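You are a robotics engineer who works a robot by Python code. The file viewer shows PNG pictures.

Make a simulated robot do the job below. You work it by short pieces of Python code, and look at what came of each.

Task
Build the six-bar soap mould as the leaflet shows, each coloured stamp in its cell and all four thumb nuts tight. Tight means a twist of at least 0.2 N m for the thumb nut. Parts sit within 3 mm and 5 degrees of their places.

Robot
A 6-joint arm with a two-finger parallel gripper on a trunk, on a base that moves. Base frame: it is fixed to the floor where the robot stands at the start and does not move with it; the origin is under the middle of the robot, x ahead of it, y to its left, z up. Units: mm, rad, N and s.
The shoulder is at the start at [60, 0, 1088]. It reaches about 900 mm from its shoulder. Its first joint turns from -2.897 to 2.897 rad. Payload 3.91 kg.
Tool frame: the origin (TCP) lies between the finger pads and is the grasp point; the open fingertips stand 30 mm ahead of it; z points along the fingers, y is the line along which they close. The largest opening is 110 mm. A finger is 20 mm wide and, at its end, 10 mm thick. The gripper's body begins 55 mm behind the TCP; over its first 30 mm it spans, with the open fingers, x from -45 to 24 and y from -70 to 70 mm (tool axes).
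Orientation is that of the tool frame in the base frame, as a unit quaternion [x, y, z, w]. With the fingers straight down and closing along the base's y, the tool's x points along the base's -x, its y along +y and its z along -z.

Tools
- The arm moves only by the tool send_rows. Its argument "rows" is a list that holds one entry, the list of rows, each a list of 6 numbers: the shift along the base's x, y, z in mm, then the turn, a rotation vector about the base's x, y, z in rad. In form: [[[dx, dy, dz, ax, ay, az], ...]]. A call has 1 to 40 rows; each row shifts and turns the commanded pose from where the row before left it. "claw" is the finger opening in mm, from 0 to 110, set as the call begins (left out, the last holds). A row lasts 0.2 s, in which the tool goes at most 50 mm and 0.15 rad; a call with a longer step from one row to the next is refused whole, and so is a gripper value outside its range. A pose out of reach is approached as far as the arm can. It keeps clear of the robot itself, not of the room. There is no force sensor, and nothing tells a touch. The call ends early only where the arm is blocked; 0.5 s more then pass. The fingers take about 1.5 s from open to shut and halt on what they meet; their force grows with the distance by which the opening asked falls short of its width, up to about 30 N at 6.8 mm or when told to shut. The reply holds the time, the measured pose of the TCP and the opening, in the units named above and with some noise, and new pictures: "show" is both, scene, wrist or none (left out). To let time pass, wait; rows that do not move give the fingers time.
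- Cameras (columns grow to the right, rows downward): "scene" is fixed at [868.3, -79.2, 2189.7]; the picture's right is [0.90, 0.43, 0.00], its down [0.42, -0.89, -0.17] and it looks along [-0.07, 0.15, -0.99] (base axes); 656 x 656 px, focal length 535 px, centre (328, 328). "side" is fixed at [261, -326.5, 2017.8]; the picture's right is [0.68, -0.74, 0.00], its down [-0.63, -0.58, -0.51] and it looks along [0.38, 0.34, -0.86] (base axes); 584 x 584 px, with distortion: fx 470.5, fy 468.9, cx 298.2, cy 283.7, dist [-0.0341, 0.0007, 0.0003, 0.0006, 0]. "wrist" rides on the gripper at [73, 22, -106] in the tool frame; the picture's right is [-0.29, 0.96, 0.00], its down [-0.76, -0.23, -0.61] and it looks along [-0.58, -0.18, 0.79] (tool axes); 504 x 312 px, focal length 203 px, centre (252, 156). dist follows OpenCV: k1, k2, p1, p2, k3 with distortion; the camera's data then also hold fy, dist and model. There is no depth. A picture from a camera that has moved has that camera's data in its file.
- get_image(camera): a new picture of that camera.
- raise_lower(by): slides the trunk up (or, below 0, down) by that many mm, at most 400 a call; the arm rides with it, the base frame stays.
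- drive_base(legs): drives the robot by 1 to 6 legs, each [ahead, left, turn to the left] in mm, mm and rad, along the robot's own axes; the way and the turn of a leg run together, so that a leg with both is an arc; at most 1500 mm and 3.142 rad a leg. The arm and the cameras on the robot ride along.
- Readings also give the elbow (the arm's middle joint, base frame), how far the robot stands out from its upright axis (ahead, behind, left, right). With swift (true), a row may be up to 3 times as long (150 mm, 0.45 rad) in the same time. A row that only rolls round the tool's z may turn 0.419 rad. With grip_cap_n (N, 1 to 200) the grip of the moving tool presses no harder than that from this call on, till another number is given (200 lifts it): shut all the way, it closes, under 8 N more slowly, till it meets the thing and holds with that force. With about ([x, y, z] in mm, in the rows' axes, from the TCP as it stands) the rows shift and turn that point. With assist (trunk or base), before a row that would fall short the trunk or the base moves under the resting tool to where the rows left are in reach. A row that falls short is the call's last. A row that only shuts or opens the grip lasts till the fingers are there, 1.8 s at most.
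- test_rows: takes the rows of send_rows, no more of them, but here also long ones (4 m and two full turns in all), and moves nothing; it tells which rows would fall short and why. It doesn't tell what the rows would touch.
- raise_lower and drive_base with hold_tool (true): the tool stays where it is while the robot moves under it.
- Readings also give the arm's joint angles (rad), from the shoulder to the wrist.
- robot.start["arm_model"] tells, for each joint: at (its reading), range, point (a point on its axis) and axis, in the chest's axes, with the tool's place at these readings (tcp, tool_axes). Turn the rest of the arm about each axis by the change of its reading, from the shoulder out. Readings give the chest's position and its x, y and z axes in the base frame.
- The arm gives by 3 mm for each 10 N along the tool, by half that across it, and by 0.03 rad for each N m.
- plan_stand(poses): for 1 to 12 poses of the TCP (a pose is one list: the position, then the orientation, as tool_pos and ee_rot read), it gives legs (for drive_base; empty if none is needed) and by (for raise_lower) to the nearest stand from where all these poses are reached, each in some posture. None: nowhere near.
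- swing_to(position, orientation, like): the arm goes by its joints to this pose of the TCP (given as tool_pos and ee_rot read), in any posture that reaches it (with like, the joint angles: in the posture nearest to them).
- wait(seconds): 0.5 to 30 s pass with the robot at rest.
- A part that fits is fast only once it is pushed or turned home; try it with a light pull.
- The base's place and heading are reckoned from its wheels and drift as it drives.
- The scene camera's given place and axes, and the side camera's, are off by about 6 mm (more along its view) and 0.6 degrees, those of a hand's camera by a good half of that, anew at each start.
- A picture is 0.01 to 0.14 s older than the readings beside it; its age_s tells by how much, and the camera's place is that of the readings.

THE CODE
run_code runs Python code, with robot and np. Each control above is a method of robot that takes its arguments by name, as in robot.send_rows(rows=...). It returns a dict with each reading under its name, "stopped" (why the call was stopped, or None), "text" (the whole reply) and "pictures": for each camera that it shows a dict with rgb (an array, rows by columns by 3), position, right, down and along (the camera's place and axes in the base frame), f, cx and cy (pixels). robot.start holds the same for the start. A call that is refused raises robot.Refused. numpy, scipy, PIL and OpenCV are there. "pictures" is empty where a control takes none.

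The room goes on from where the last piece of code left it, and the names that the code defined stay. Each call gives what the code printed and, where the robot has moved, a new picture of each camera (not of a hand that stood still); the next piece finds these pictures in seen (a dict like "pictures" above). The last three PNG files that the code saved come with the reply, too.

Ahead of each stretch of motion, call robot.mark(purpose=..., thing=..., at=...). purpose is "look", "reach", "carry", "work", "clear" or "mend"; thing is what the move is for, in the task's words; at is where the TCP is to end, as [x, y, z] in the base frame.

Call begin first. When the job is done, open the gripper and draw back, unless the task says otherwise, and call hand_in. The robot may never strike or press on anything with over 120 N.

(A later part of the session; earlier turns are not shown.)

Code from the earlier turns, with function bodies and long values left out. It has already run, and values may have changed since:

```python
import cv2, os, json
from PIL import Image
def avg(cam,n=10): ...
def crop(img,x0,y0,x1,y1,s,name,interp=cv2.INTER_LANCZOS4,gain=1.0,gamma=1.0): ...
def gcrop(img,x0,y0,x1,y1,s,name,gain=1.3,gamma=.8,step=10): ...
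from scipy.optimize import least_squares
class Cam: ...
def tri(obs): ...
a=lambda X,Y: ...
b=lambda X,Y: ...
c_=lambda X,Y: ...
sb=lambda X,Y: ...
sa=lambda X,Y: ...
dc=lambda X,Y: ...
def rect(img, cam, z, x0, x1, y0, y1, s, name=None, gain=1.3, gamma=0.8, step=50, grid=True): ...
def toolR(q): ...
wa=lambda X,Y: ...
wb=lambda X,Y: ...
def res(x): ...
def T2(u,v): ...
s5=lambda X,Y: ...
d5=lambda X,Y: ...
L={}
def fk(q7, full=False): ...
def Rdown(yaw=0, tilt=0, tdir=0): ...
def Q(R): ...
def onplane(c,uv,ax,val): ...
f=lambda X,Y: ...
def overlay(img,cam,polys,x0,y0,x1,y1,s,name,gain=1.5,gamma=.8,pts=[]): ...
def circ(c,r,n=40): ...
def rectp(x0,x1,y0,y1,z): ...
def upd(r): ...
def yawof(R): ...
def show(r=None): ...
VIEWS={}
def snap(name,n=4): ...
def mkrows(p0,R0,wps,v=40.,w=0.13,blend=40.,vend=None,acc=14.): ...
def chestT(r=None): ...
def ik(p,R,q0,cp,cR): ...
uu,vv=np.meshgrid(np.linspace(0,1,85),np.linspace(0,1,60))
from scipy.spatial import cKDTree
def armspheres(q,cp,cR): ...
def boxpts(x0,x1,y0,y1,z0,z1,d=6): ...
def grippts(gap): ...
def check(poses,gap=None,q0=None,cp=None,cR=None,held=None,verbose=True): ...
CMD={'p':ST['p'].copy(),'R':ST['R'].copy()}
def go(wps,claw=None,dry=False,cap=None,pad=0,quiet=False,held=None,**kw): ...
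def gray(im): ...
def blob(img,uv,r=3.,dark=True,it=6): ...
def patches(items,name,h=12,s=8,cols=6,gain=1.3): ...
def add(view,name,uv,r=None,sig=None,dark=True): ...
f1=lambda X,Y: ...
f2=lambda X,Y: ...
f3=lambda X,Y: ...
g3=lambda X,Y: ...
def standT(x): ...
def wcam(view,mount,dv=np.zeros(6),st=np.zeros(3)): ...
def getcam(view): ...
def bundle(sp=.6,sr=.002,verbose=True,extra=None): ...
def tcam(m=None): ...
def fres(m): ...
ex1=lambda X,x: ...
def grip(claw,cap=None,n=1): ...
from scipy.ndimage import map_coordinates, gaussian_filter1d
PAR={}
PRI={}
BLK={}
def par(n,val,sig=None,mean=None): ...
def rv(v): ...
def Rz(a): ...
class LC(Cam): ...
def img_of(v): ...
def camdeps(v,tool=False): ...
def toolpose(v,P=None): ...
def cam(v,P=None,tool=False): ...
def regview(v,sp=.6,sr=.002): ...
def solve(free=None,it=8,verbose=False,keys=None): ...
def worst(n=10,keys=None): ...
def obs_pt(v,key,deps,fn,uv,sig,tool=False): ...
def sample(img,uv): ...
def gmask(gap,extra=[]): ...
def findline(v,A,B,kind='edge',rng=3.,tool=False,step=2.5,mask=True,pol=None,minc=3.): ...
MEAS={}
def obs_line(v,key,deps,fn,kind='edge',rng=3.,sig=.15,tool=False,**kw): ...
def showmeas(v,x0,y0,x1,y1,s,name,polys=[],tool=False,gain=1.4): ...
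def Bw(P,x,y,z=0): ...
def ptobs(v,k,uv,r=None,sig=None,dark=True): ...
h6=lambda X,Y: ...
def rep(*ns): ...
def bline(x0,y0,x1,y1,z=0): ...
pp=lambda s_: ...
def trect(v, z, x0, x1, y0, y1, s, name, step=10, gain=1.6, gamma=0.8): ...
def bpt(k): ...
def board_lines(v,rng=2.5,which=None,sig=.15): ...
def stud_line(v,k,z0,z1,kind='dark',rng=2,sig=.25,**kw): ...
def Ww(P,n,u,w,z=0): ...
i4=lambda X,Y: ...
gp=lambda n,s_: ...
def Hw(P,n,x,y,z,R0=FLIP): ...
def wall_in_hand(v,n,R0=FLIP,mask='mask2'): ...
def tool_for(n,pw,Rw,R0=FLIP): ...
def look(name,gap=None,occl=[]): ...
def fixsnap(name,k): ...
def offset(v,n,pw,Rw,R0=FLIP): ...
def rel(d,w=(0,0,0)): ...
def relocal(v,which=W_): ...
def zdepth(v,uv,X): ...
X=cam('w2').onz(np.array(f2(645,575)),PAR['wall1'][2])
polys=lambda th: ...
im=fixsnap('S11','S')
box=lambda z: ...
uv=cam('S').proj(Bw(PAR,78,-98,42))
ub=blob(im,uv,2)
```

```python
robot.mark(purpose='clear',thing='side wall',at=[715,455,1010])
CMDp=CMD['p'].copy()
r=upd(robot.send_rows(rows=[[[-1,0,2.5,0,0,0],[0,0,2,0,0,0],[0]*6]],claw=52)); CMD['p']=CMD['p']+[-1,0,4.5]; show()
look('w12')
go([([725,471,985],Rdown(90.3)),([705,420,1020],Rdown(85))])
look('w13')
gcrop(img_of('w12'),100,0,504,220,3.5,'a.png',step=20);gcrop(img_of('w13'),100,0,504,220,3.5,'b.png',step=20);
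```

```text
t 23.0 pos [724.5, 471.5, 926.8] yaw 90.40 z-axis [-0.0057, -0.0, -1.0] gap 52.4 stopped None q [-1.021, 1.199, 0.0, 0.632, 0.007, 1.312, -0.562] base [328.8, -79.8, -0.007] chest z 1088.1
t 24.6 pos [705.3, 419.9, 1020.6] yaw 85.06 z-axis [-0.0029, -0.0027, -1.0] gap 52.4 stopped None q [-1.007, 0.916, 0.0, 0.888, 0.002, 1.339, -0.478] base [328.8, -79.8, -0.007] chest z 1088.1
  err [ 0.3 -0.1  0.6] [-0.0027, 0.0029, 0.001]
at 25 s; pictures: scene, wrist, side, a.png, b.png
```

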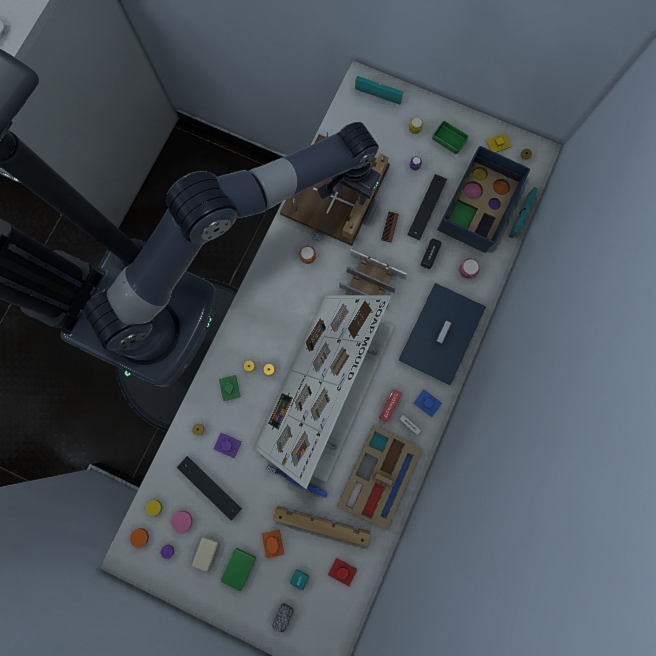

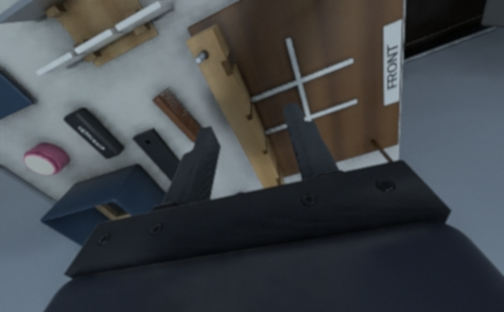

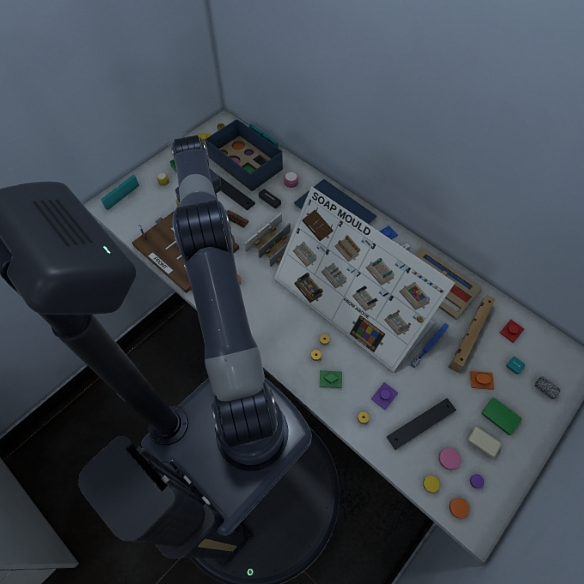

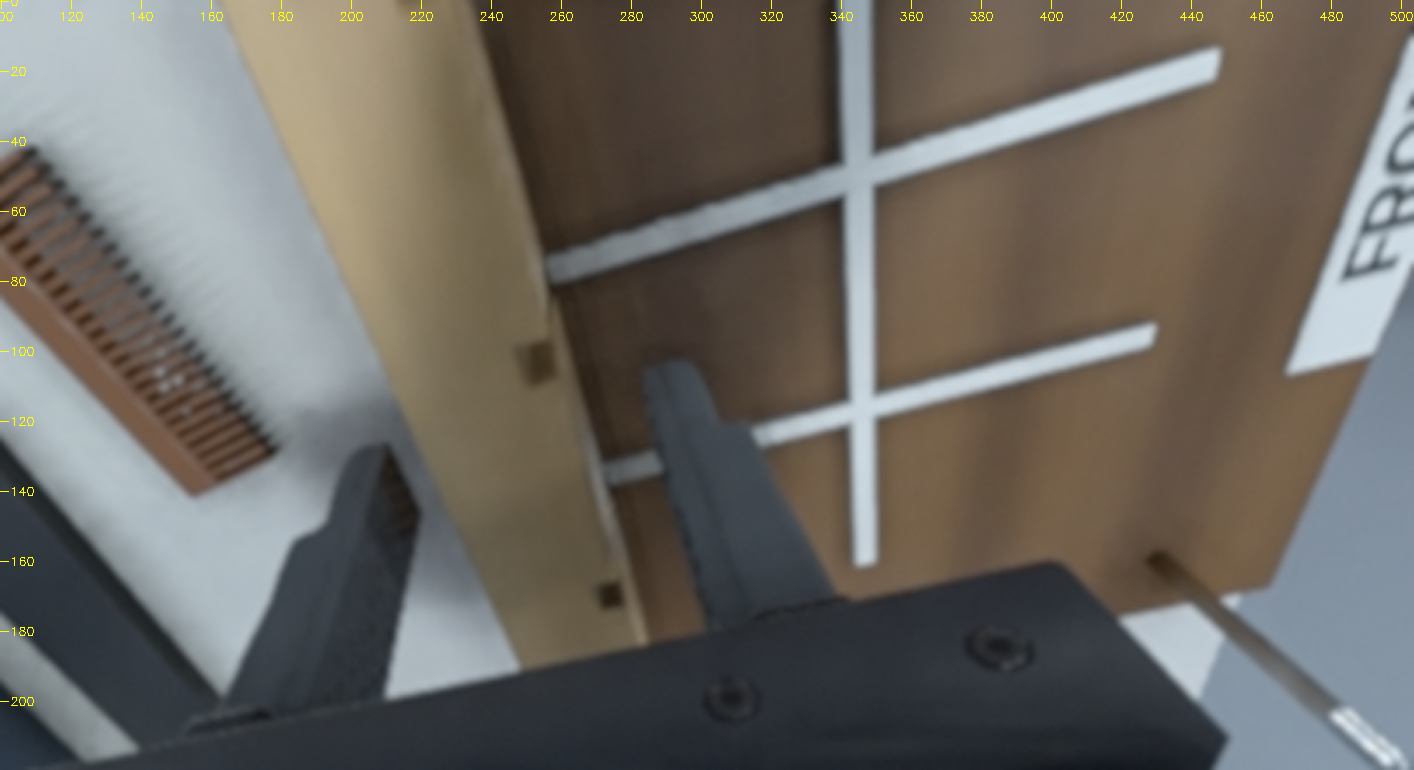

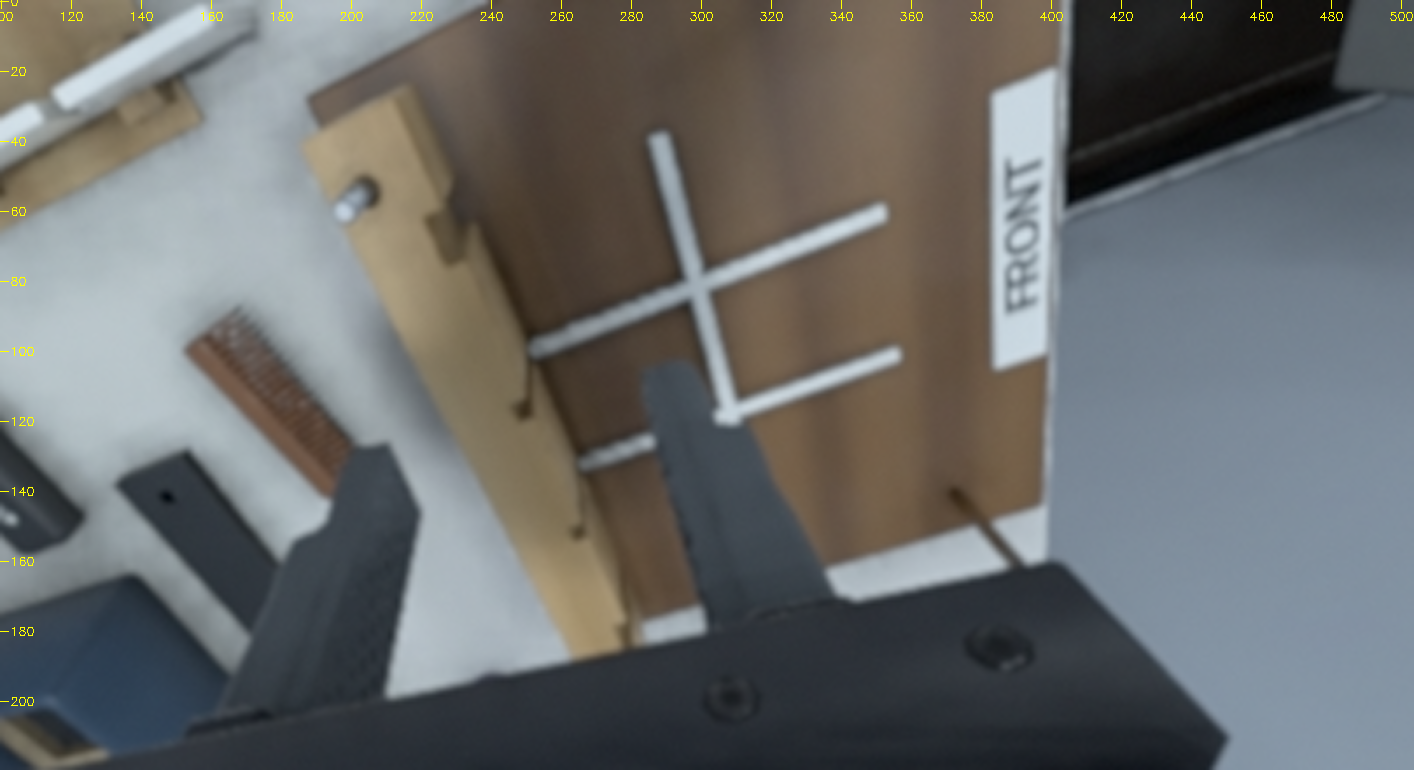

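```python
_findline=findline
def findline(v,A,B,kind='edge',rng=3.,tool=False,step=2.5,mask=True,pol=None,minc=3.,hw=2.3):
    if kind!='ridge' or v in('S','D') or 'fixed' in VIEWS[v]: return _findline(v,A,B,kind,rng,tool,step,mask,pol,minc)
    c=cam(v,tool=tool); img=img_of(v); A=np.array(A);B=np.array(B); U=c.proj(np.array([A,B])); n=max(2,min(200,int(np.linalg.norm(U[1]-U[0])/step)))
    d=U[1]-U[0]; d/=np.linalg.norm(d); nr=np.array([-d[1],d[0]]); side=np.cross(B-A,[0,0,1.]); side/=np.linalg.norm(side); out=[]
    for t in np.linspace(0,1,n):
        X=A+t*(B-A); u=c.proj(X); w=abs((c.proj(X+side*hw)-u)@nr); e=w+3
        ok=True
        for uu in(u-nr*e,u,u+nr*e):
            if not(2<uu[0]<502 and 2<uu[1]<310) or (mask and 'mask' in VIEWS[v] and VIEWS[v]['mask' if mask is True else mask][int(uu[1]),int(uu[0])]): ok=False
        if not ok: continue
        o=np.arange(-rng-w-4,rng+w+4.01,.125); pr=np.mean([sample(img,u+k*d+o[:,None]*nr) for k in(-.7,0,.7)],0)[:,2]
        g=gaussian_filter1d(pr,5,order=1)*8; es=[]
        for s_ in(-1,1):
            sc=-s_*g; m=np.abs(o-s_*w)<=rng; i=np.argmax(np.where(m,sc,-1e9))
            if abs(o[i]-s_*w)>rng-.1 or sc[i]<8: break
            es.append(o[i]+.125*(sc[i-1]-sc[i+1])/(2*(sc[i-1]-2*sc[i]+sc[i+1])))
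        if len(es)==2: out.append(u+np.mean(es)*nr)
    return np.array(out).reshape(-1,2)
W2=['cx1','cx2','cx3','cx4','cy1','cy2','cy3','lab','labL','labR']
for v in('w6','w7','w8','w9','w10','w11','w12','w13'):
    BLK.pop((v,'eL'),None); MEAS.pop((v,'eL'),None); relocal(v,W2 if v!='w6' else ['cx1','cx3','lab','labR'])
par('wallB',[*Bw(PAR,77,0,43),PAR['board'][3]+np.pi/2]); PRI['wdim'][1][2]=5
par('wg',[73.5,86.5,5.])
def wall_lines(v,n,parts,rng=3):
    wd=lambda P:P['wdim']; D={'wo':lambda P:(Ww(P,n,-108,-wd(P)[0]),Ww(P,n,108,-wd(P)[0])),
     'wi1':lambda P:(Ww(P,n,-68,wd(P)[1]),Ww(P,n,-33,wd(P)[1])),'wi2':lambda P:(Ww(P,n,-18,wd(P)[1]),Ww(P,n,18,wd(P)[1])),'wi3':lambda P:(Ww(P,n,33,wd(P)[1]),Ww(P,n,68,wd(P)[1])),
     'wb1':lambda P:(Ww(P,n,-68,wd(P)[1],-wd(P)[2]),Ww(P,n,-33,wd(P)[1],-wd(P)[2])),'wb2':lambda P:(Ww(P,n,-18,wd(P)[1],-wd(P)[2]),Ww(P,n,18,wd(P)[1],-wd(P)[2])),'wb3':lambda P:(Ww(P,n,33,wd(P)[1],-wd(P)[2]),Ww(P,n,68,wd(P)[1],-wd(P)[2])),
     'we-':lambda P:(Ww(P,n,-wd(P)[3],-7),Ww(P,n,-wd(P)[3],13)),'we+':lambda P:(Ww(P,n,wd(P)[3],-7),Ww(P,n,wd(P)[3],13))}
    return {k:obs_line(v,n+k,[n,'wdim'],D[k],rng=rng,sig=.25) for k in parts}
print(wall_lines('w12','wallB',['wo','wb1','wb2']),wall_lines('w13','wallB',['wb1','wb2']))
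k13=lambda X,Y:(100+X/3.5,Y/3.5)
for v,s_,uv in(('w12',-1,k13(537,362)),('w12',1,k13(609,596)),('w13',-1,k13(522,410)),('w13',1,k13(577,531))): obs_pt(v,'gB%d'%s_,['wallB','wdim','bdim'],gp('wallB',s_),uv,.4)
ptobs('w13','sBRt',k13(344,212),sig=.4); ptobs('w13','b2h2',k13(167,496),2.5,sig=.3); ptobs('w13','l2',k13(657,132)); ptobs('w13','l5',k13(887,211)); ptobs('w13','l3',k13(901,353))
ptobs('w12','l5',k13(1219,62),sig=.6);ptobs('w12','l3',k13(1156,332),sig=.6);ptobs('w12','l1',k13(865,564),sig=.6)
BLK['seat','B']=(['wallB','wdim','board'],lambda P:(P['wallB'][2]-P['wdim'][2]-P['board'][2])/.1)
solve(verbose=True); worst(8); rep('mount','board','wallB','wall1','wdim','zl','h1',*['dv_w%d'%i for i in range(6,14)])
print('wall in board',Rz(-PAR['board'][3])@(PAR['wallB'][:3]-PAR['board'][:3]),PAR['wallB'][3]-PAR['board'][3]-np.pi/2)
def brect(v,z,x0,x1,y0,y1,s,name,step=10,gain=1.6,gamma=.8,polys=[]):
    # picture rectified on the board plane z; up = board +x, right = board -y
    c=cam(v); ys=y1-(np.arange(int((y1-y0)*s))+.5)/s; xs=x1-(np.arange(int((x1-x0)*s))+.5)/s
    Y,X=np.meshgrid(ys,xs); b_=PAR['board']; Pw=np.stack([X,Y,np.full_like(X,z)],-1)@Rz(b_[3]).T+b_[:3]; uv=c.proj(Pw).astype(np.float32)-.5
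    im=cv2.remap(img_of(v).astype(np.float32),uv[...,0],uv[...,1],cv2.INTER_CUBIC); im=(255*np.clip(im*gain/255,0,1)**gamma).astype(np.uint8).copy()
    for y in range(int(np.ceil(y0/step))*step,int(y1),step): u=int((y1-y)*s); cv2.line(im,(u,0),(u,8),(255,255,0),1); cv2.putText(im,str(y),(u-8,20),0,.4,(255,255,0),1)
    for x in range(int(np.ceil(x0/step))*step,int(x1),step): w=int((x1-x)*s); cv2.line(im,(0,w),(8,w),(255,255,0),1); cv2.putText(im,str(x),(10,w+4),0,.4,(255,255,0),1)
    for pl in polys: cv2.polylines(im,[np.round((np.array([[(y1-p[1])*s,(x1-p[0])*s] for p in pl])-.5)*16).astype(np.int32)],False,(255,0,0),1,cv2.LINE_AA,4)
    if name: Image.fromarray(im).save(name)
    return im
H=PAR['wdim'][2]
Image.fromarray(np.vstack([brect('w13',H,40,100,-125,100,7,None),brect('w13',0,40,100,-125,100,7,None)])).save('a.png')
```

```text
{'wo': 57, 'wb1': 24, 'wb2': 17} {'wb1': 12, 'wb2': 9}
cost 277.4 nres 2025 npar 244 it 2
[(('w6', 'hg-1'), np.float64(4.0), np.float64(2.0)), (('w1', 'orange'), np.float64(2.1), np.float64(0.5)), (('S', 'sBRt'), np.float64(2.0), np.float64(1.7)), (('T', 'f6'), np.float64(1.7), np.float64(-1.0)), (('w12', 'l5'), np.float64(1.6), np.float64(0.9)), (('S', 'screw'), np.float64(1.5), np.float64(-0.9)), (('w2', 'sFLt'), np.float64(1.4), np.float64(1.4)), (('w6', 'ho2'), np.float64(1.4), np.float64(1.3))]
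mount [-1.5962, 0.111, 5.0415, -0.0048, -0.0058, -0.0058] sd [0.338, 0.26, 0.513, 0.001, 0.001, 0.001]
board [650.422, 469.15, 875.4687, 0.0103] sd [0.296, 0.367, 0.664, 0.001]
wallB [727.8384, 469.608, 921.6137, 1.5807] sd [0.344, 0.474, 0.715, 0.002]
wall1 [624.7554, 103.6852, 902.2717, 1.6889] sd [0.347, 0.393, 0.674, 0.001]
wdim [10.1098, 15.9485, 46.1471, 114.0, 3.3896, 73.5] sd [0.133, 0.139, 0.528, 3.0, 0.057, 2.0]
zl [2.4761, 0.7685] sd [0.324, 0.337]
h1 [1.3208, -2.8961, 6.6187, 0.0002, 0.0001, -0.0059] sd [0.293, 0.238, 0.509, 0.004, 0.004, 0.002]
dv_w6 [-0.0482, 0.1793, -0.1283, -0.0001, -0.0008, -0.0001] sd [0.375, 0.363, 0.403, 0.002, 0.001, 0.001]
dv_w7 [0.0489, -0.2698, 0.4772, -0.0015, 0.0001, 0.0006] sd [0.268, 0.27, 0.297, 0.002, 0.001, 0.001]
dv_w8 [0.4135, -0.141, 0.1084, -0.0005, 0.0003, 0.001] sd [0.26, 0.279, 0.357, 0.002, 0.001, 0.001]
dv_w9 [0.2343, -0.1757, 0.3454, -0.0004, -0.0003, -0.0013] sd [0.251, 0.267, 0.346, 0.002, 0.001, 0.001]
dv_w10 [0.0554, 0.1609, -0.6891, 0.0004, -0.0008, -0.0006] sd [0.234, 0.236, 0.309, 0.001, 0.001, 0.001]
dv_w11 [0.052, 0.1727, -0.6441, 0.0002, -0.0008, -0.0006] sd [0.234, 0.236, 0.309, 0.001, 0.001, 0.001]
dv_w12 [0.1061, 0.0985, -0.3151, 0.0004, -0.0024, -0.0005] sd [0.234, 0.235, 0.29, 0.001, 0.001, 0.001]
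dv_w13 [-0.3037, 0.0326, 0.3862, -0.0005, -0.0001, 0.0026] sd [0.268, 0.277, 0.304, 0.001, 0.001, 0.001]
wall in board [77.42 -0.34 46.15] -0.0003747656349804007
at 25 s; pictures: a.png
```

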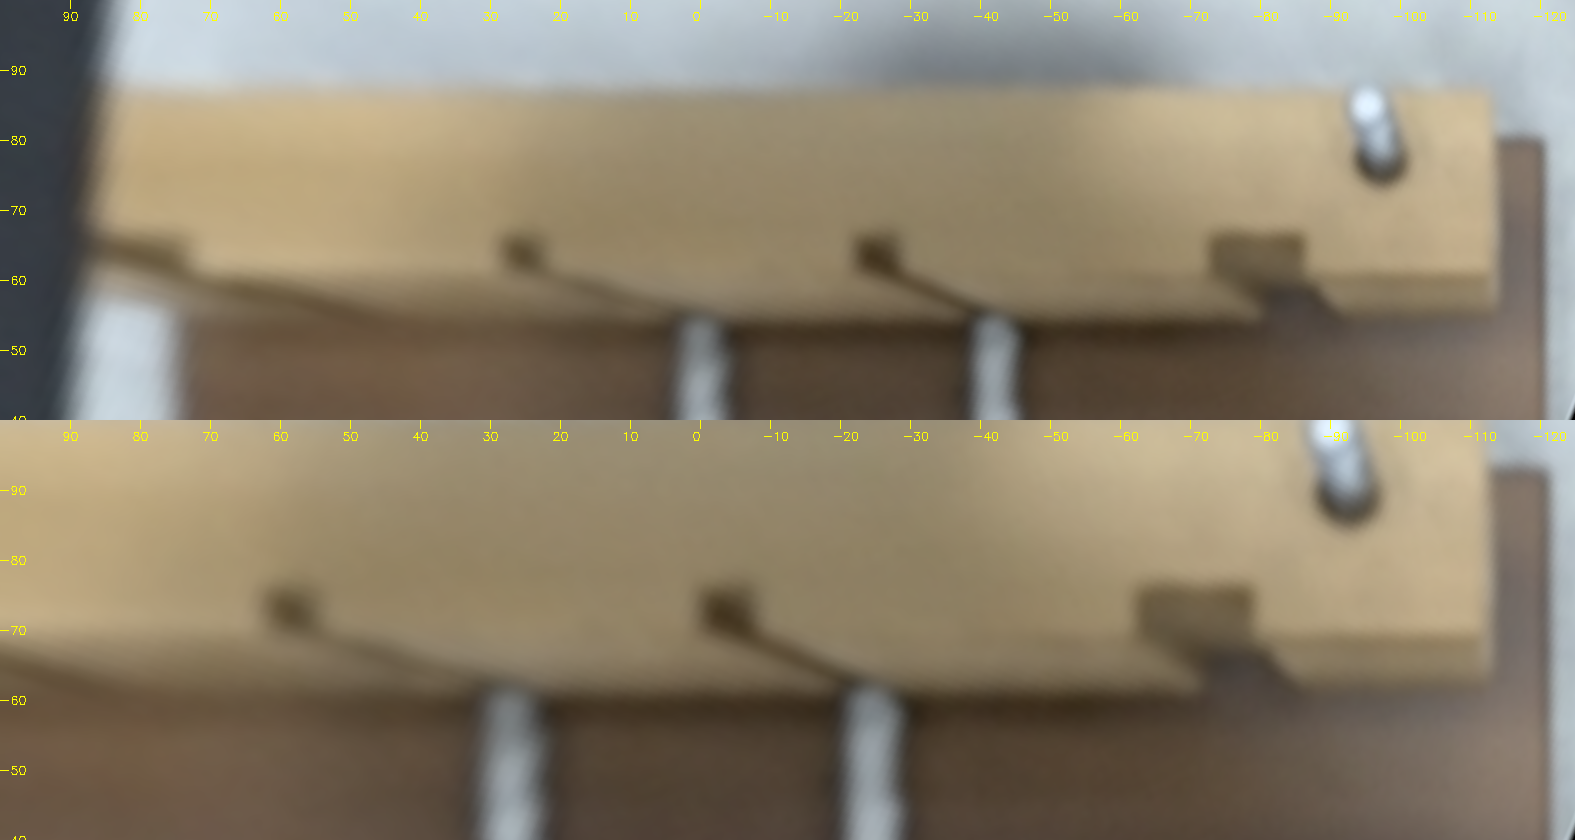

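```python
rep('p_w2h1','p_w2h2')
h1,h2=PAR['p_w2h1'],PAR['p_w2h2']; ang=np.arctan2(*(h2-h1)[[1,0]]); print(np.degrees(ang))
par('wall2',[*((h1+h2)/2),ang])
for k,s_ in(('w2h1',-1),('w2h2',1)): BLK['tie',k]=(['wall2','bdim','p_'+k],(lambda k,s_:lambda P:(Ww(P,'wall2',s_*P['bdim'][2],0)-P['p_'+k])/.05)(k,s_))
# refresh leaflet with the better cameras
def T2(u,v): return tri([(cam('S'),np.array(u,float)),(cam('D'),np.array(v,float))])
for n,u,v in [('TL',s5(751,76),d5(233,58)),('TR',s5(333,1045),d5(950,540)),('BL',s5(428,80),d5(50,515)),('BR',s5(80,840),d5(643,985)),
 ('boxTL',sa(838,385),dc(628,198)),('boxBL',sa(1040,477),dc(785,98)),('boxBR',sa(895,770),dc(1010,258)),
 ('teal2L',sa(1064,552),dc(853,124)),('teal1F',sa(350,110),dc(112,497)),('teal1B',sa(531,172),dc(272,380)),
 ('ldF',a(528,873),b(842,412)),('ldB',a(922,1045),b(1093,200)),('c1F',a(508,995),b(938,457)),('c1B',a(841,1143),b(1153,270)),('c2F',a(456,1105),b(1014,515))]:
    X,e=T2(u,v); L[n]=X; print(n,X)
LEAF=np.array([L['TL'],L['TR'],L['BR'],L['BL']])
LEAFP=(LEAF[0]+uu[...,None]*(LEAF[1]-LEAF[0])+vv[...,None]*(LEAF[3]-LEAF[0])).reshape(-1,3); LT=cKDTree(LEAFP)
wps=[([640,200,1030],Rdown(65)),([640,-250,1020],Rdown(25)),([790,-340,1000],Rdown(10))]
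go(wps,dry=True,blend=120,claw=56);
```

```text
p_w2h1 [873.8047, -329.5207, 902.262] sd [0.787, 0.58, 0.695]
p_w2h2 [1066.6374, -294.4714, 902.272] sd [0.781, 0.677, 0.694]
10.301633308418738
TL [ 888.86  200.57 1123.75]
TR [ 899.17 -218.5  1118.54]
BL [740.84 196.75 866.11]
BR [ 748.64 -218.92  857.51]
boxTL [935.49 698.29 938.67]
boxBL [1074.11  696.93  935.06]
boxBR [1063.85  477.17  940.31]
teal2L [1111.9   674.72  902.75]
teal1F [566.68 766.32 903.3 ]
teal1B [694.36 776.81 900.26]
ldF [750.42 323.86 901.9 ]
ldB [904.03 327.5  897.93]
c1F [762.72 280.38 899.13]
c1B [892.57 281.4  900.26]
c2F [762.89 235.85 901.13]
every row is in reach
n 24 ikerr 0.0 arm-leaf 107 grip-leaf 73 back 281 left 371 zmin 970.0 
 q min [-1.    0.08  0.    0.96  0.    0.92 -0.93] 
 q max [ 0.58  0.88  0.    2.13  0.    1.3  -0.35] end [ 0.57  0.66  0.    1.42  0.    1.06 -0.75]
at 25 s; pictures: scene, wrist, side
```

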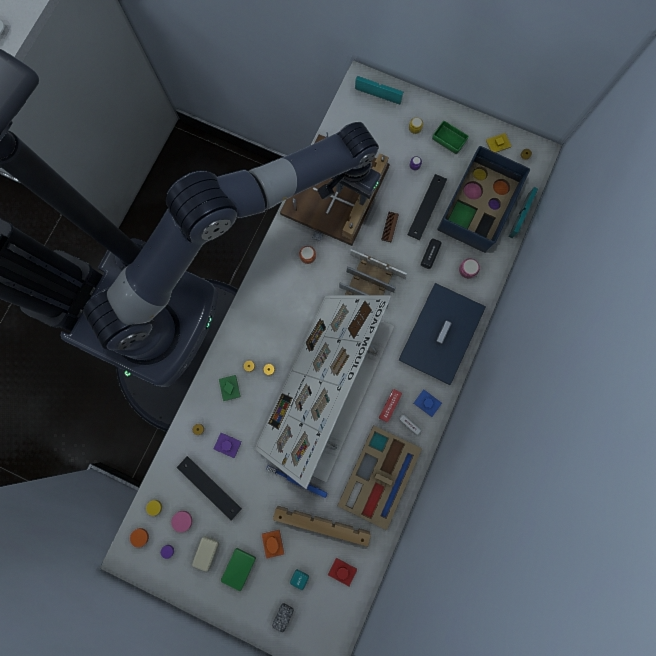

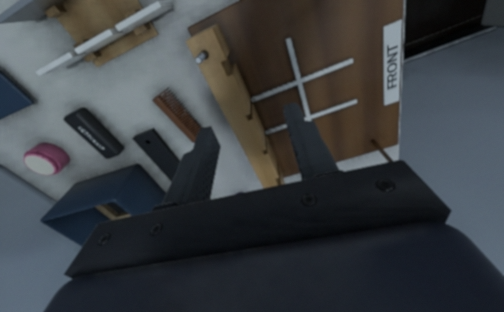

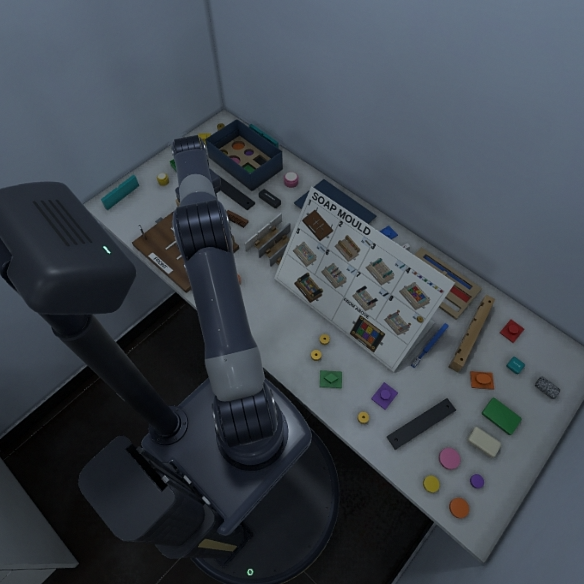

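```python
robot.mark(purpose='reach',thing='side wall',at=[970,-309,909])
go([([640,200,1025],Rdown(65)),([645,-215,1000],Rdown(28))],blend=120,claw=56,v=45)
look('w14')
go([([700,-300,995],Rdown(17)),([800,-340,985],Rdown(10.3))],blend=60)
look('w15')
gcrop(img_of('w14'),0,0,504,220,3,'a.png',step=20);gcrop(img_of('w15'),100,0,400,220,5,'b.png',step=20);
```

```text
t 29.2 pos [645.5, -215.6, 999.8] yaw 28.02 z-axis [-0.0015, -0.0024, -1.0] gap 56.3 stopped None q [0.48, 0.236, 0.0, 2.049, 0.0, 0.857, -0.972] base [328.8, -79.8, -0.007] chest z 1086.8
  err [ 0.5 -0.6 -0.2] [-0.0024, 0.0015, 0.0003]
t 31.5 pos [800.5, -338.6, 985.0] yaw 10.33 z-axis [-0.0016, -0.0042, -1.0] gap 56.3 stopped None q [0.559, 0.698, 0.0, 1.401, -0.003, 1.042, -0.74] base [328.8, -79.8, -0.007] chest z 1087.5
  err [0.5 1.4 0. ] [-0.0042, 0.0016, 0.0005]
at 31 s; pictures: scene, wrist, side, a.png, b.png
```

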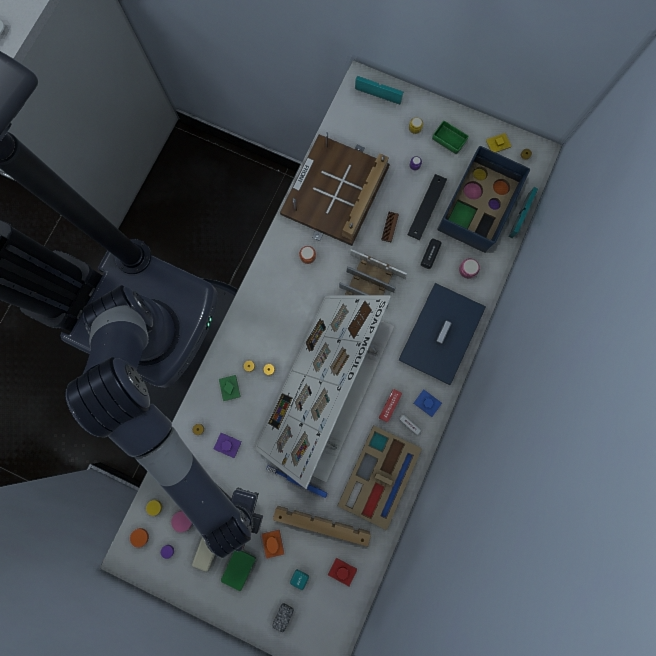

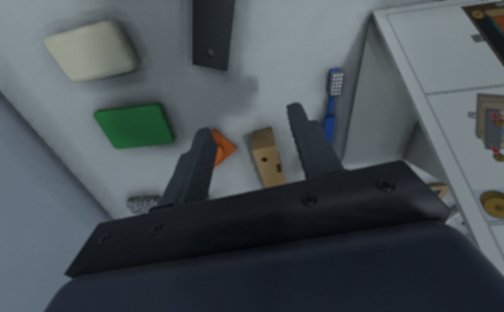

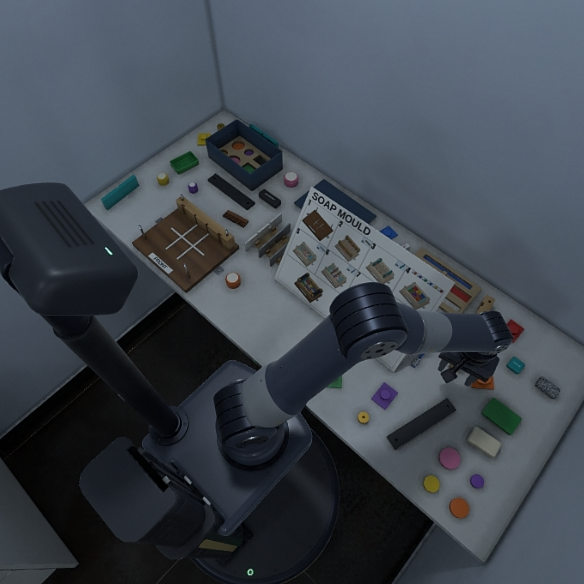

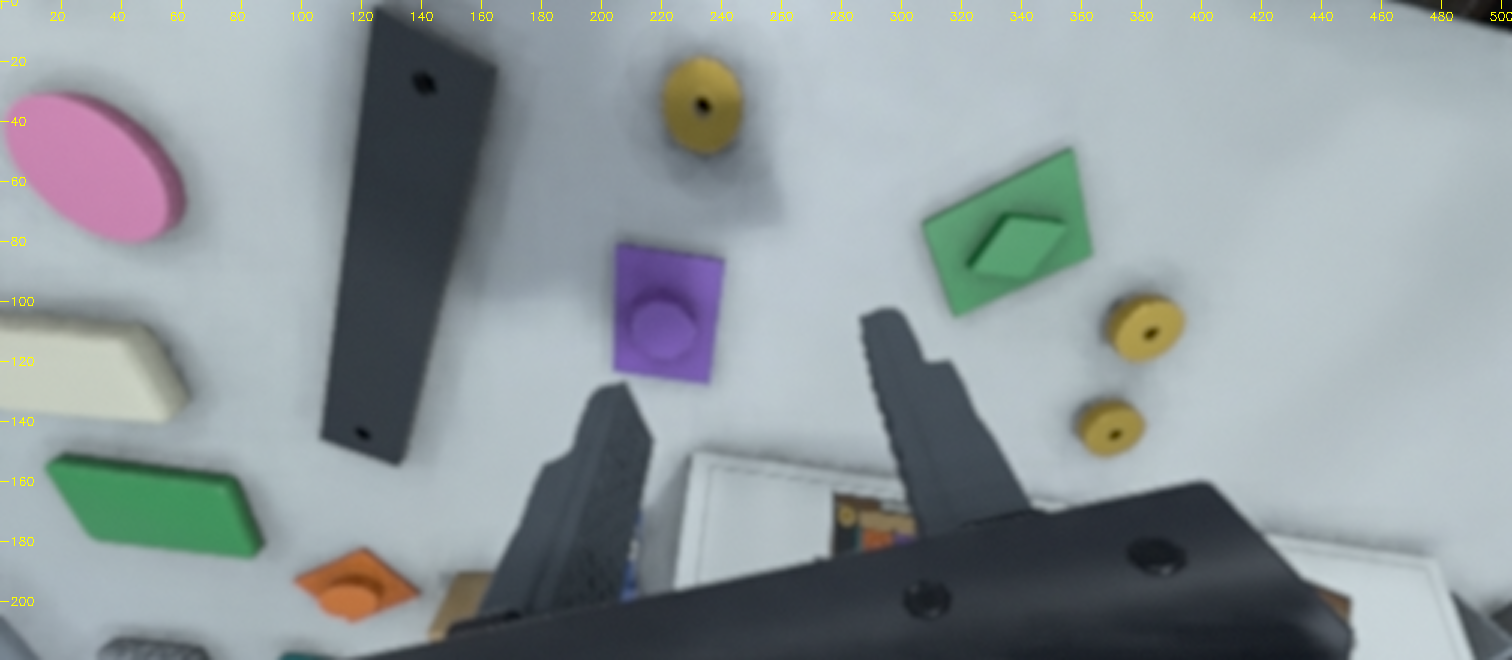

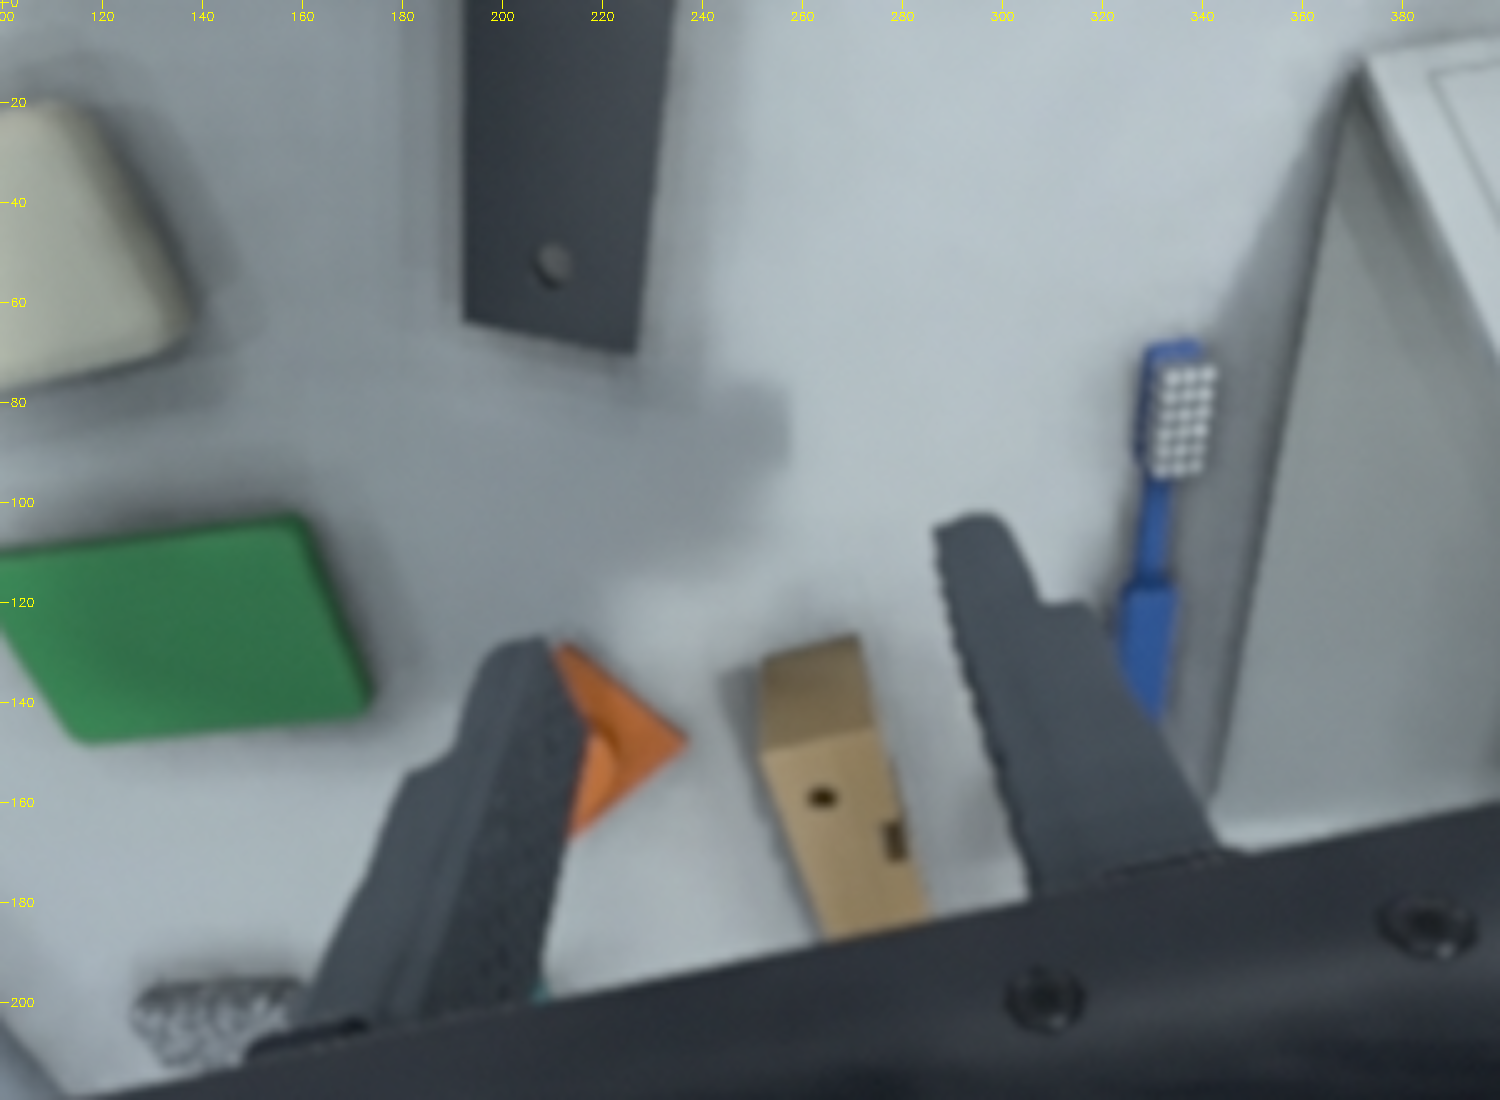

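```python
k15=lambda X,Y:(100+X/5,Y/5)
ptobs('w14','n3',g3(703,105),4,sig=.4);ptobs('w14','n1',g3(1151,333),3,sig=.3);ptobs('w14','n2',g3(1115,435),2.5,sig=.3);ptobs('w14','b1h1',g3(424,83),4.5,sig=.4);ptobs('w14','b1h2',g3(363,434),3,sig=.3)
ptobs('w14','purple',g3(663,330),sig=.5);ptobs('w14','green',g3(1019,248),sig=.5);ptobs('w14','orange',g3(349,602),sig=.6)
ptobs('w15','b1h2',k15(552,265),sig=.4);ptobs('w15','w2h1',k15(822,797),3)
solve(verbose=True)
n='wall2'
print(obs_line('w15','etop',[n,'wdim'],lambda P:(Ww(P,n,-P['wdim'][3],-7),Ww(P,n,-P['wdim'][3],13)),rng=3,sig=.2))
par('table',[858.],[5])
print(obs_line('w15','ebot',[n,'wdim','table'],lambda P:(np.r_[Ww(P,n,-P['wdim'][3],-7)[:2],P['table']],np.r_[Ww(P,n,-P['wdim'][3],13)[:2],P['table']]),rng=3,sig=.2))
print(obs_line('w13','we-',['wallB','wdim'],lambda P:(Ww(P,'wallB',-P['wdim'][3],-7),Ww(P,'wallB',-P['wdim'][3],13)),rng=3,sig=.3))
solve(verbose=True); worst(8); rep('mount','board','wallB','wall1','wall2','wdim','table','p_n1','p_b1h1','p_purple','dv_w14','dv_w15')
fixsnap('D15','D'); fixsnap('S15','S')
box=lambda z:[Ww(PAR,'wallB',u,w,z) for u,w in((-113,-10),(113,-10),(113,16),(-113,16),(-113,-10))]
overlay(img_of('D15'),cam('D'),[box(0),box(-PAR['wdim'][2])],170,188,245,258,14,'a.png')
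showmeas('w15',235,110,305,195,10,'b.png')
c2=Ww(PAR,'wall2',0,3); y2=np.degrees(PAR['wall2'][3]); print(c2,y2)
wps=[([c2[0]-25,c2[1]-12,975],Rdown(y2)),([c2[0],c2[1],945],Rdown(y2)),([c2[0],c2[1],909],Rdown(y2))]
go(wps,dry=True);
```

```text
cost 286.1 nres 2051 npar 260 it 3
7
6
9
cost 297.2 nres 2073 npar 261 it 2
[(('w6', 'hg-1'), np.float64(4.0), np.float64(2.0)), (('w1', 'orange'), np.float64(1.9), np.float64(0.4)), (('S', 'sBRt'), np.float64(1.9), np.float64(1.6)), (('T', 'f6'), np.float64(1.8), np.float64(-1.1)), (('w12', 'l5'), np.float64(1.6), np.float64(0.9)), (('w4', 'g-'), np.float64(1.5), np.float64(1.0)), (('S', 'screw'), np.float64(1.5), np.float64(-0.8)), (('w2', 'sFLt'), np.float64(1.5), np.float64(1.4))]
mount [-1.5727, 0.2401, 4.9193, -0.0049, -0.0057, -0.0049] sd [0.317, 0.25, 0.492, 0.001, 0.001, 0.001]
board [650.4107, 469.1303, 875.467, 0.0094] sd [0.293, 0.348, 0.65, 0.001]
wallB [727.8867, 469.8979, 921.2671, 1.5803] sd [0.339, 0.415, 0.662, 0.002]
wall1 [624.438, 103.5237, 902.3257, 1.688] sd [0.3, 0.345, 0.647, 0.001]
wall2 [969.5375, -312.5818, 902.3251, 0.1782] sd [0.607, 0.465, 0.658, 0.002]
wdim [10.1557, 15.9771, 45.8056, 113.9597, 3.3953, 73.5] sd [0.132, 0.136, 0.492, 0.218, 0.057, 2.0]
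table [859.5643] sd [0.836]
p_n1 [644.6568, -46.2842, 871.687] sd [0.372, 0.352, 0.73]
p_b1h1 [613.2639, -327.2886, 867.6561] sd [0.522, 0.466, 0.783]
p_purple [682.1656, -242.3086, 872.1627] sd [0.575, 0.451, 0.941]
dv_w14 [-0.18, 0.531, 0.2909, 0.0004, -0.0005, 0.0011] sd [0.384, 0.383, 0.389, 0.002, 0.002, 0.001]
dv_w15 [0.7704, 0.2405, -0.2894, 0.0005, -0.0007, -0.0005] sd [0.453, 0.407, 0.493, 0.002, 0.002, 0.002]
[ 969.01 -309.63  902.33] 10.209319766439513
every row is in reach
n 9 ikerr 0.0 arm-leaf 27 grip-leaf 51 back 102 left 854 zmin 879.0 
 q min [ 0.37  0.72  0.    0.77  0.    1.06 -0.72] 
 q max [ 0.54  1.16  0.    1.36  0.    1.27 -0.55] end [ 0.37  1.16  0.    0.78  0.    1.21 -0.55]
at 31 s; pictures: scene, wrist, side, a.png, b.png
```

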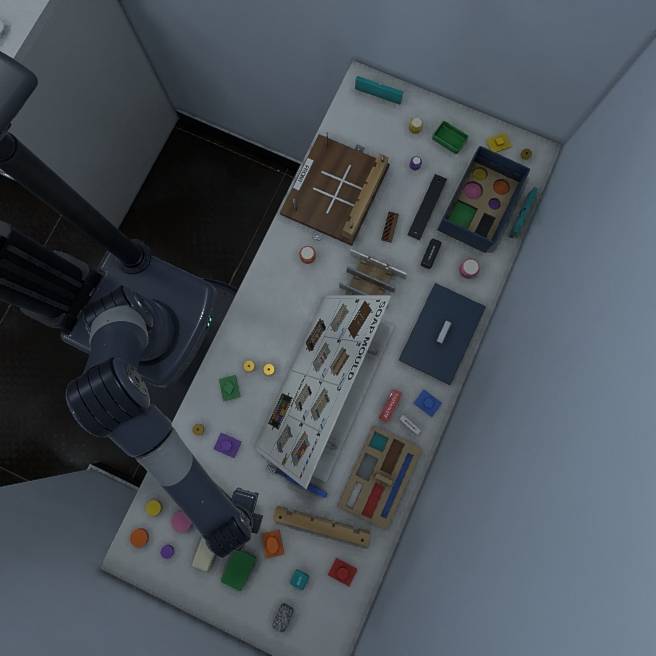

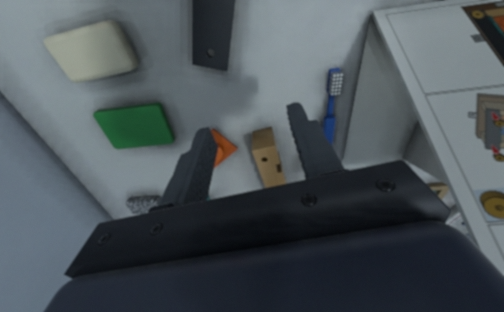

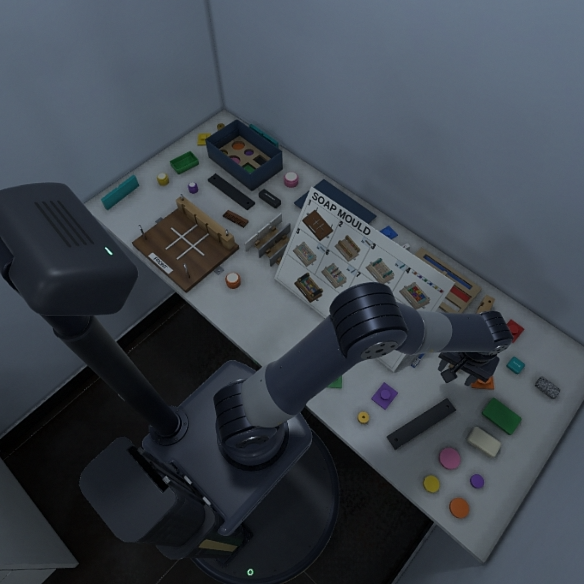

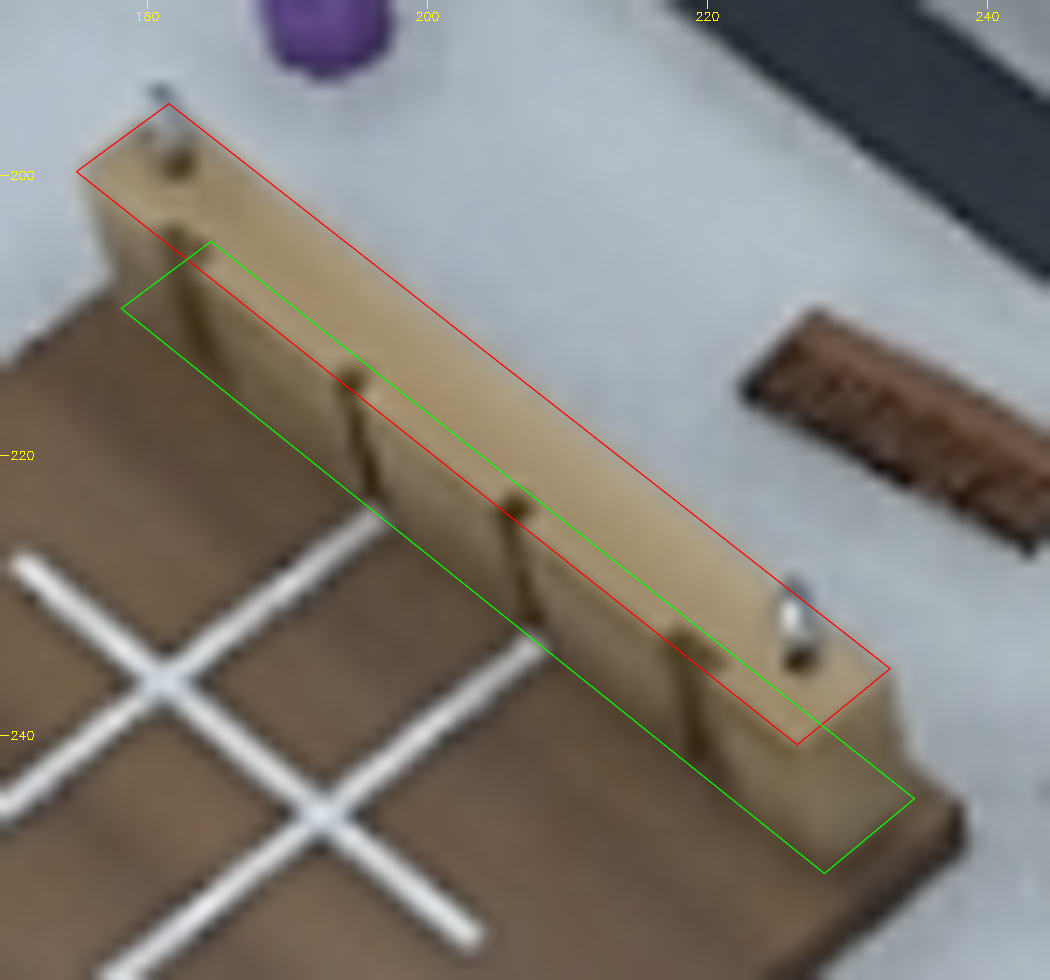

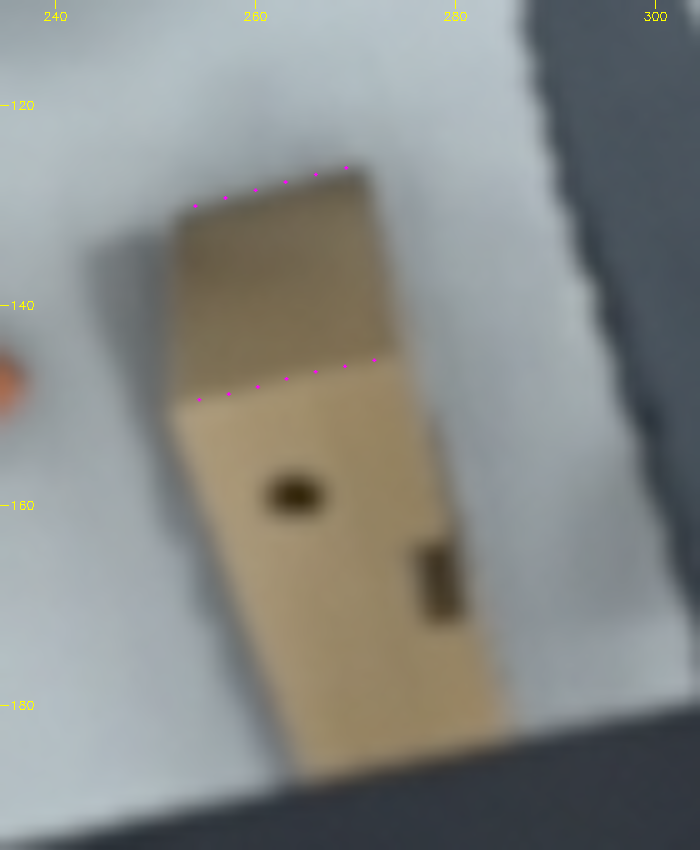

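```python
for k in [k for k in BLK if (str(k[1]).startswith('gB') or 'wb' in str(k[1]) or k[0]=='seat' or k[1] in('g-','g+'))]: BLK.pop(k); MEAS.pop(k,None)
BLK.pop(('w6','hg-1'))
def groove_lines(v,n,which=((-1,1),(-1,-1),(1,1),(1,-1)),sig=.3):
    return [obs_line(v,n+'g%d%d'%(g,s_),[n,'wdim'],(lambda g,s_:lambda P:(Ww(P,n,g*25.5+s_*P['wdim'][4],12.5),Ww(P,n,g*25.5+s_*P['wdim'][4],14.6)))(g,s_),rng=2.5,sig=sig,mask=False,step=.7,minc=1) for g,s_ in which]
PAR['wallB'][2]=919
print(groove_lines('w12','wallB'),groove_lines('w4','wall1'),groove_lines('w3','wall1'))
PRI['wdim'][0][2]=42.8; PRI['wdim'][1][2]=1
solve(verbose=True); worst(8); rep('mount','board','wallB','wall1','wdim','table','zl','h1')
for v in('w4','w5','w10','w11','w12'): print(v,toolpose(v)[0])
Image.fromarray(np.hstack([trect(v,6.6,-50,85,-25,35,8,None,gain=2.2) for v in('w4','w11','w12')])).save('a.png')
```

```text
[5, 5, 4, 4] [5, 5, 4, 4] [3, 3, 2, 2]
cost 272.6 nres 2036 npar 261 it 2
[(('w1', 'orange'), np.float64(2.0), np.float64(0.4)), (('S', 'sBRt'), np.float64(1.9), np.float64(1.6)), (('T', 'f6'), np.float64(1.7), np.float64(-1.0)), (('w12', 'l5'), np.float64(1.5), np.float64(0.9)), (('S', 'screw'), np.float64(1.5), np.float64(-0.9)), (('w2', 'sFLt'), np.float64(1.5), np.float64(1.4)), (('w6', 'ho2'), np.float64(1.4), np.float64(1.3)), (('D', 'tcorner'), np.float64(1.4), np.float64(1.4))]
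mount [-1.6249, 0.1108, 4.9874, -0.0054, -0.0056, -0.0051] sd [0.313, 0.251, 0.485, 0.001, 0.001, 0.001]
board [650.4026, 469.1295, 875.5577, 0.0094] sd [0.293, 0.346, 0.649, 0.001]
wallB [727.9687, 470.239, 920.8938, 1.5821] sd [0.357, 0.39, 0.62, 0.003]
wall1 [624.4256, 103.5169, 902.3761, 1.6881] sd [0.298, 0.332, 0.62, 0.001]
wdim [10.1685, 16.0052, 42.8, 114.1589, 3.3952, 73.5] sd [0.138, 0.156, 1.0, 0.195, 0.034, 2.0]
table [859.7596] sd [0.809]
zl [2.4277, 0.7477] sd [0.333, 0.342]
h1 [1.3613, -2.8211, 6.6086, 0.0001, 0.0, -0.0054] sd [0.289, 0.235, 0.501, 0.004, 0.004, 0.002]
w4 [623.16 104.85 908.35]
w5 [623.9  104.8  908.81]
w10 [725.18 472.2  925.3 ]
w11 [725.3  472.21 925.31]
w12 [725.55 472.   925.7 ]
at 31 s; pictures: a.png
```

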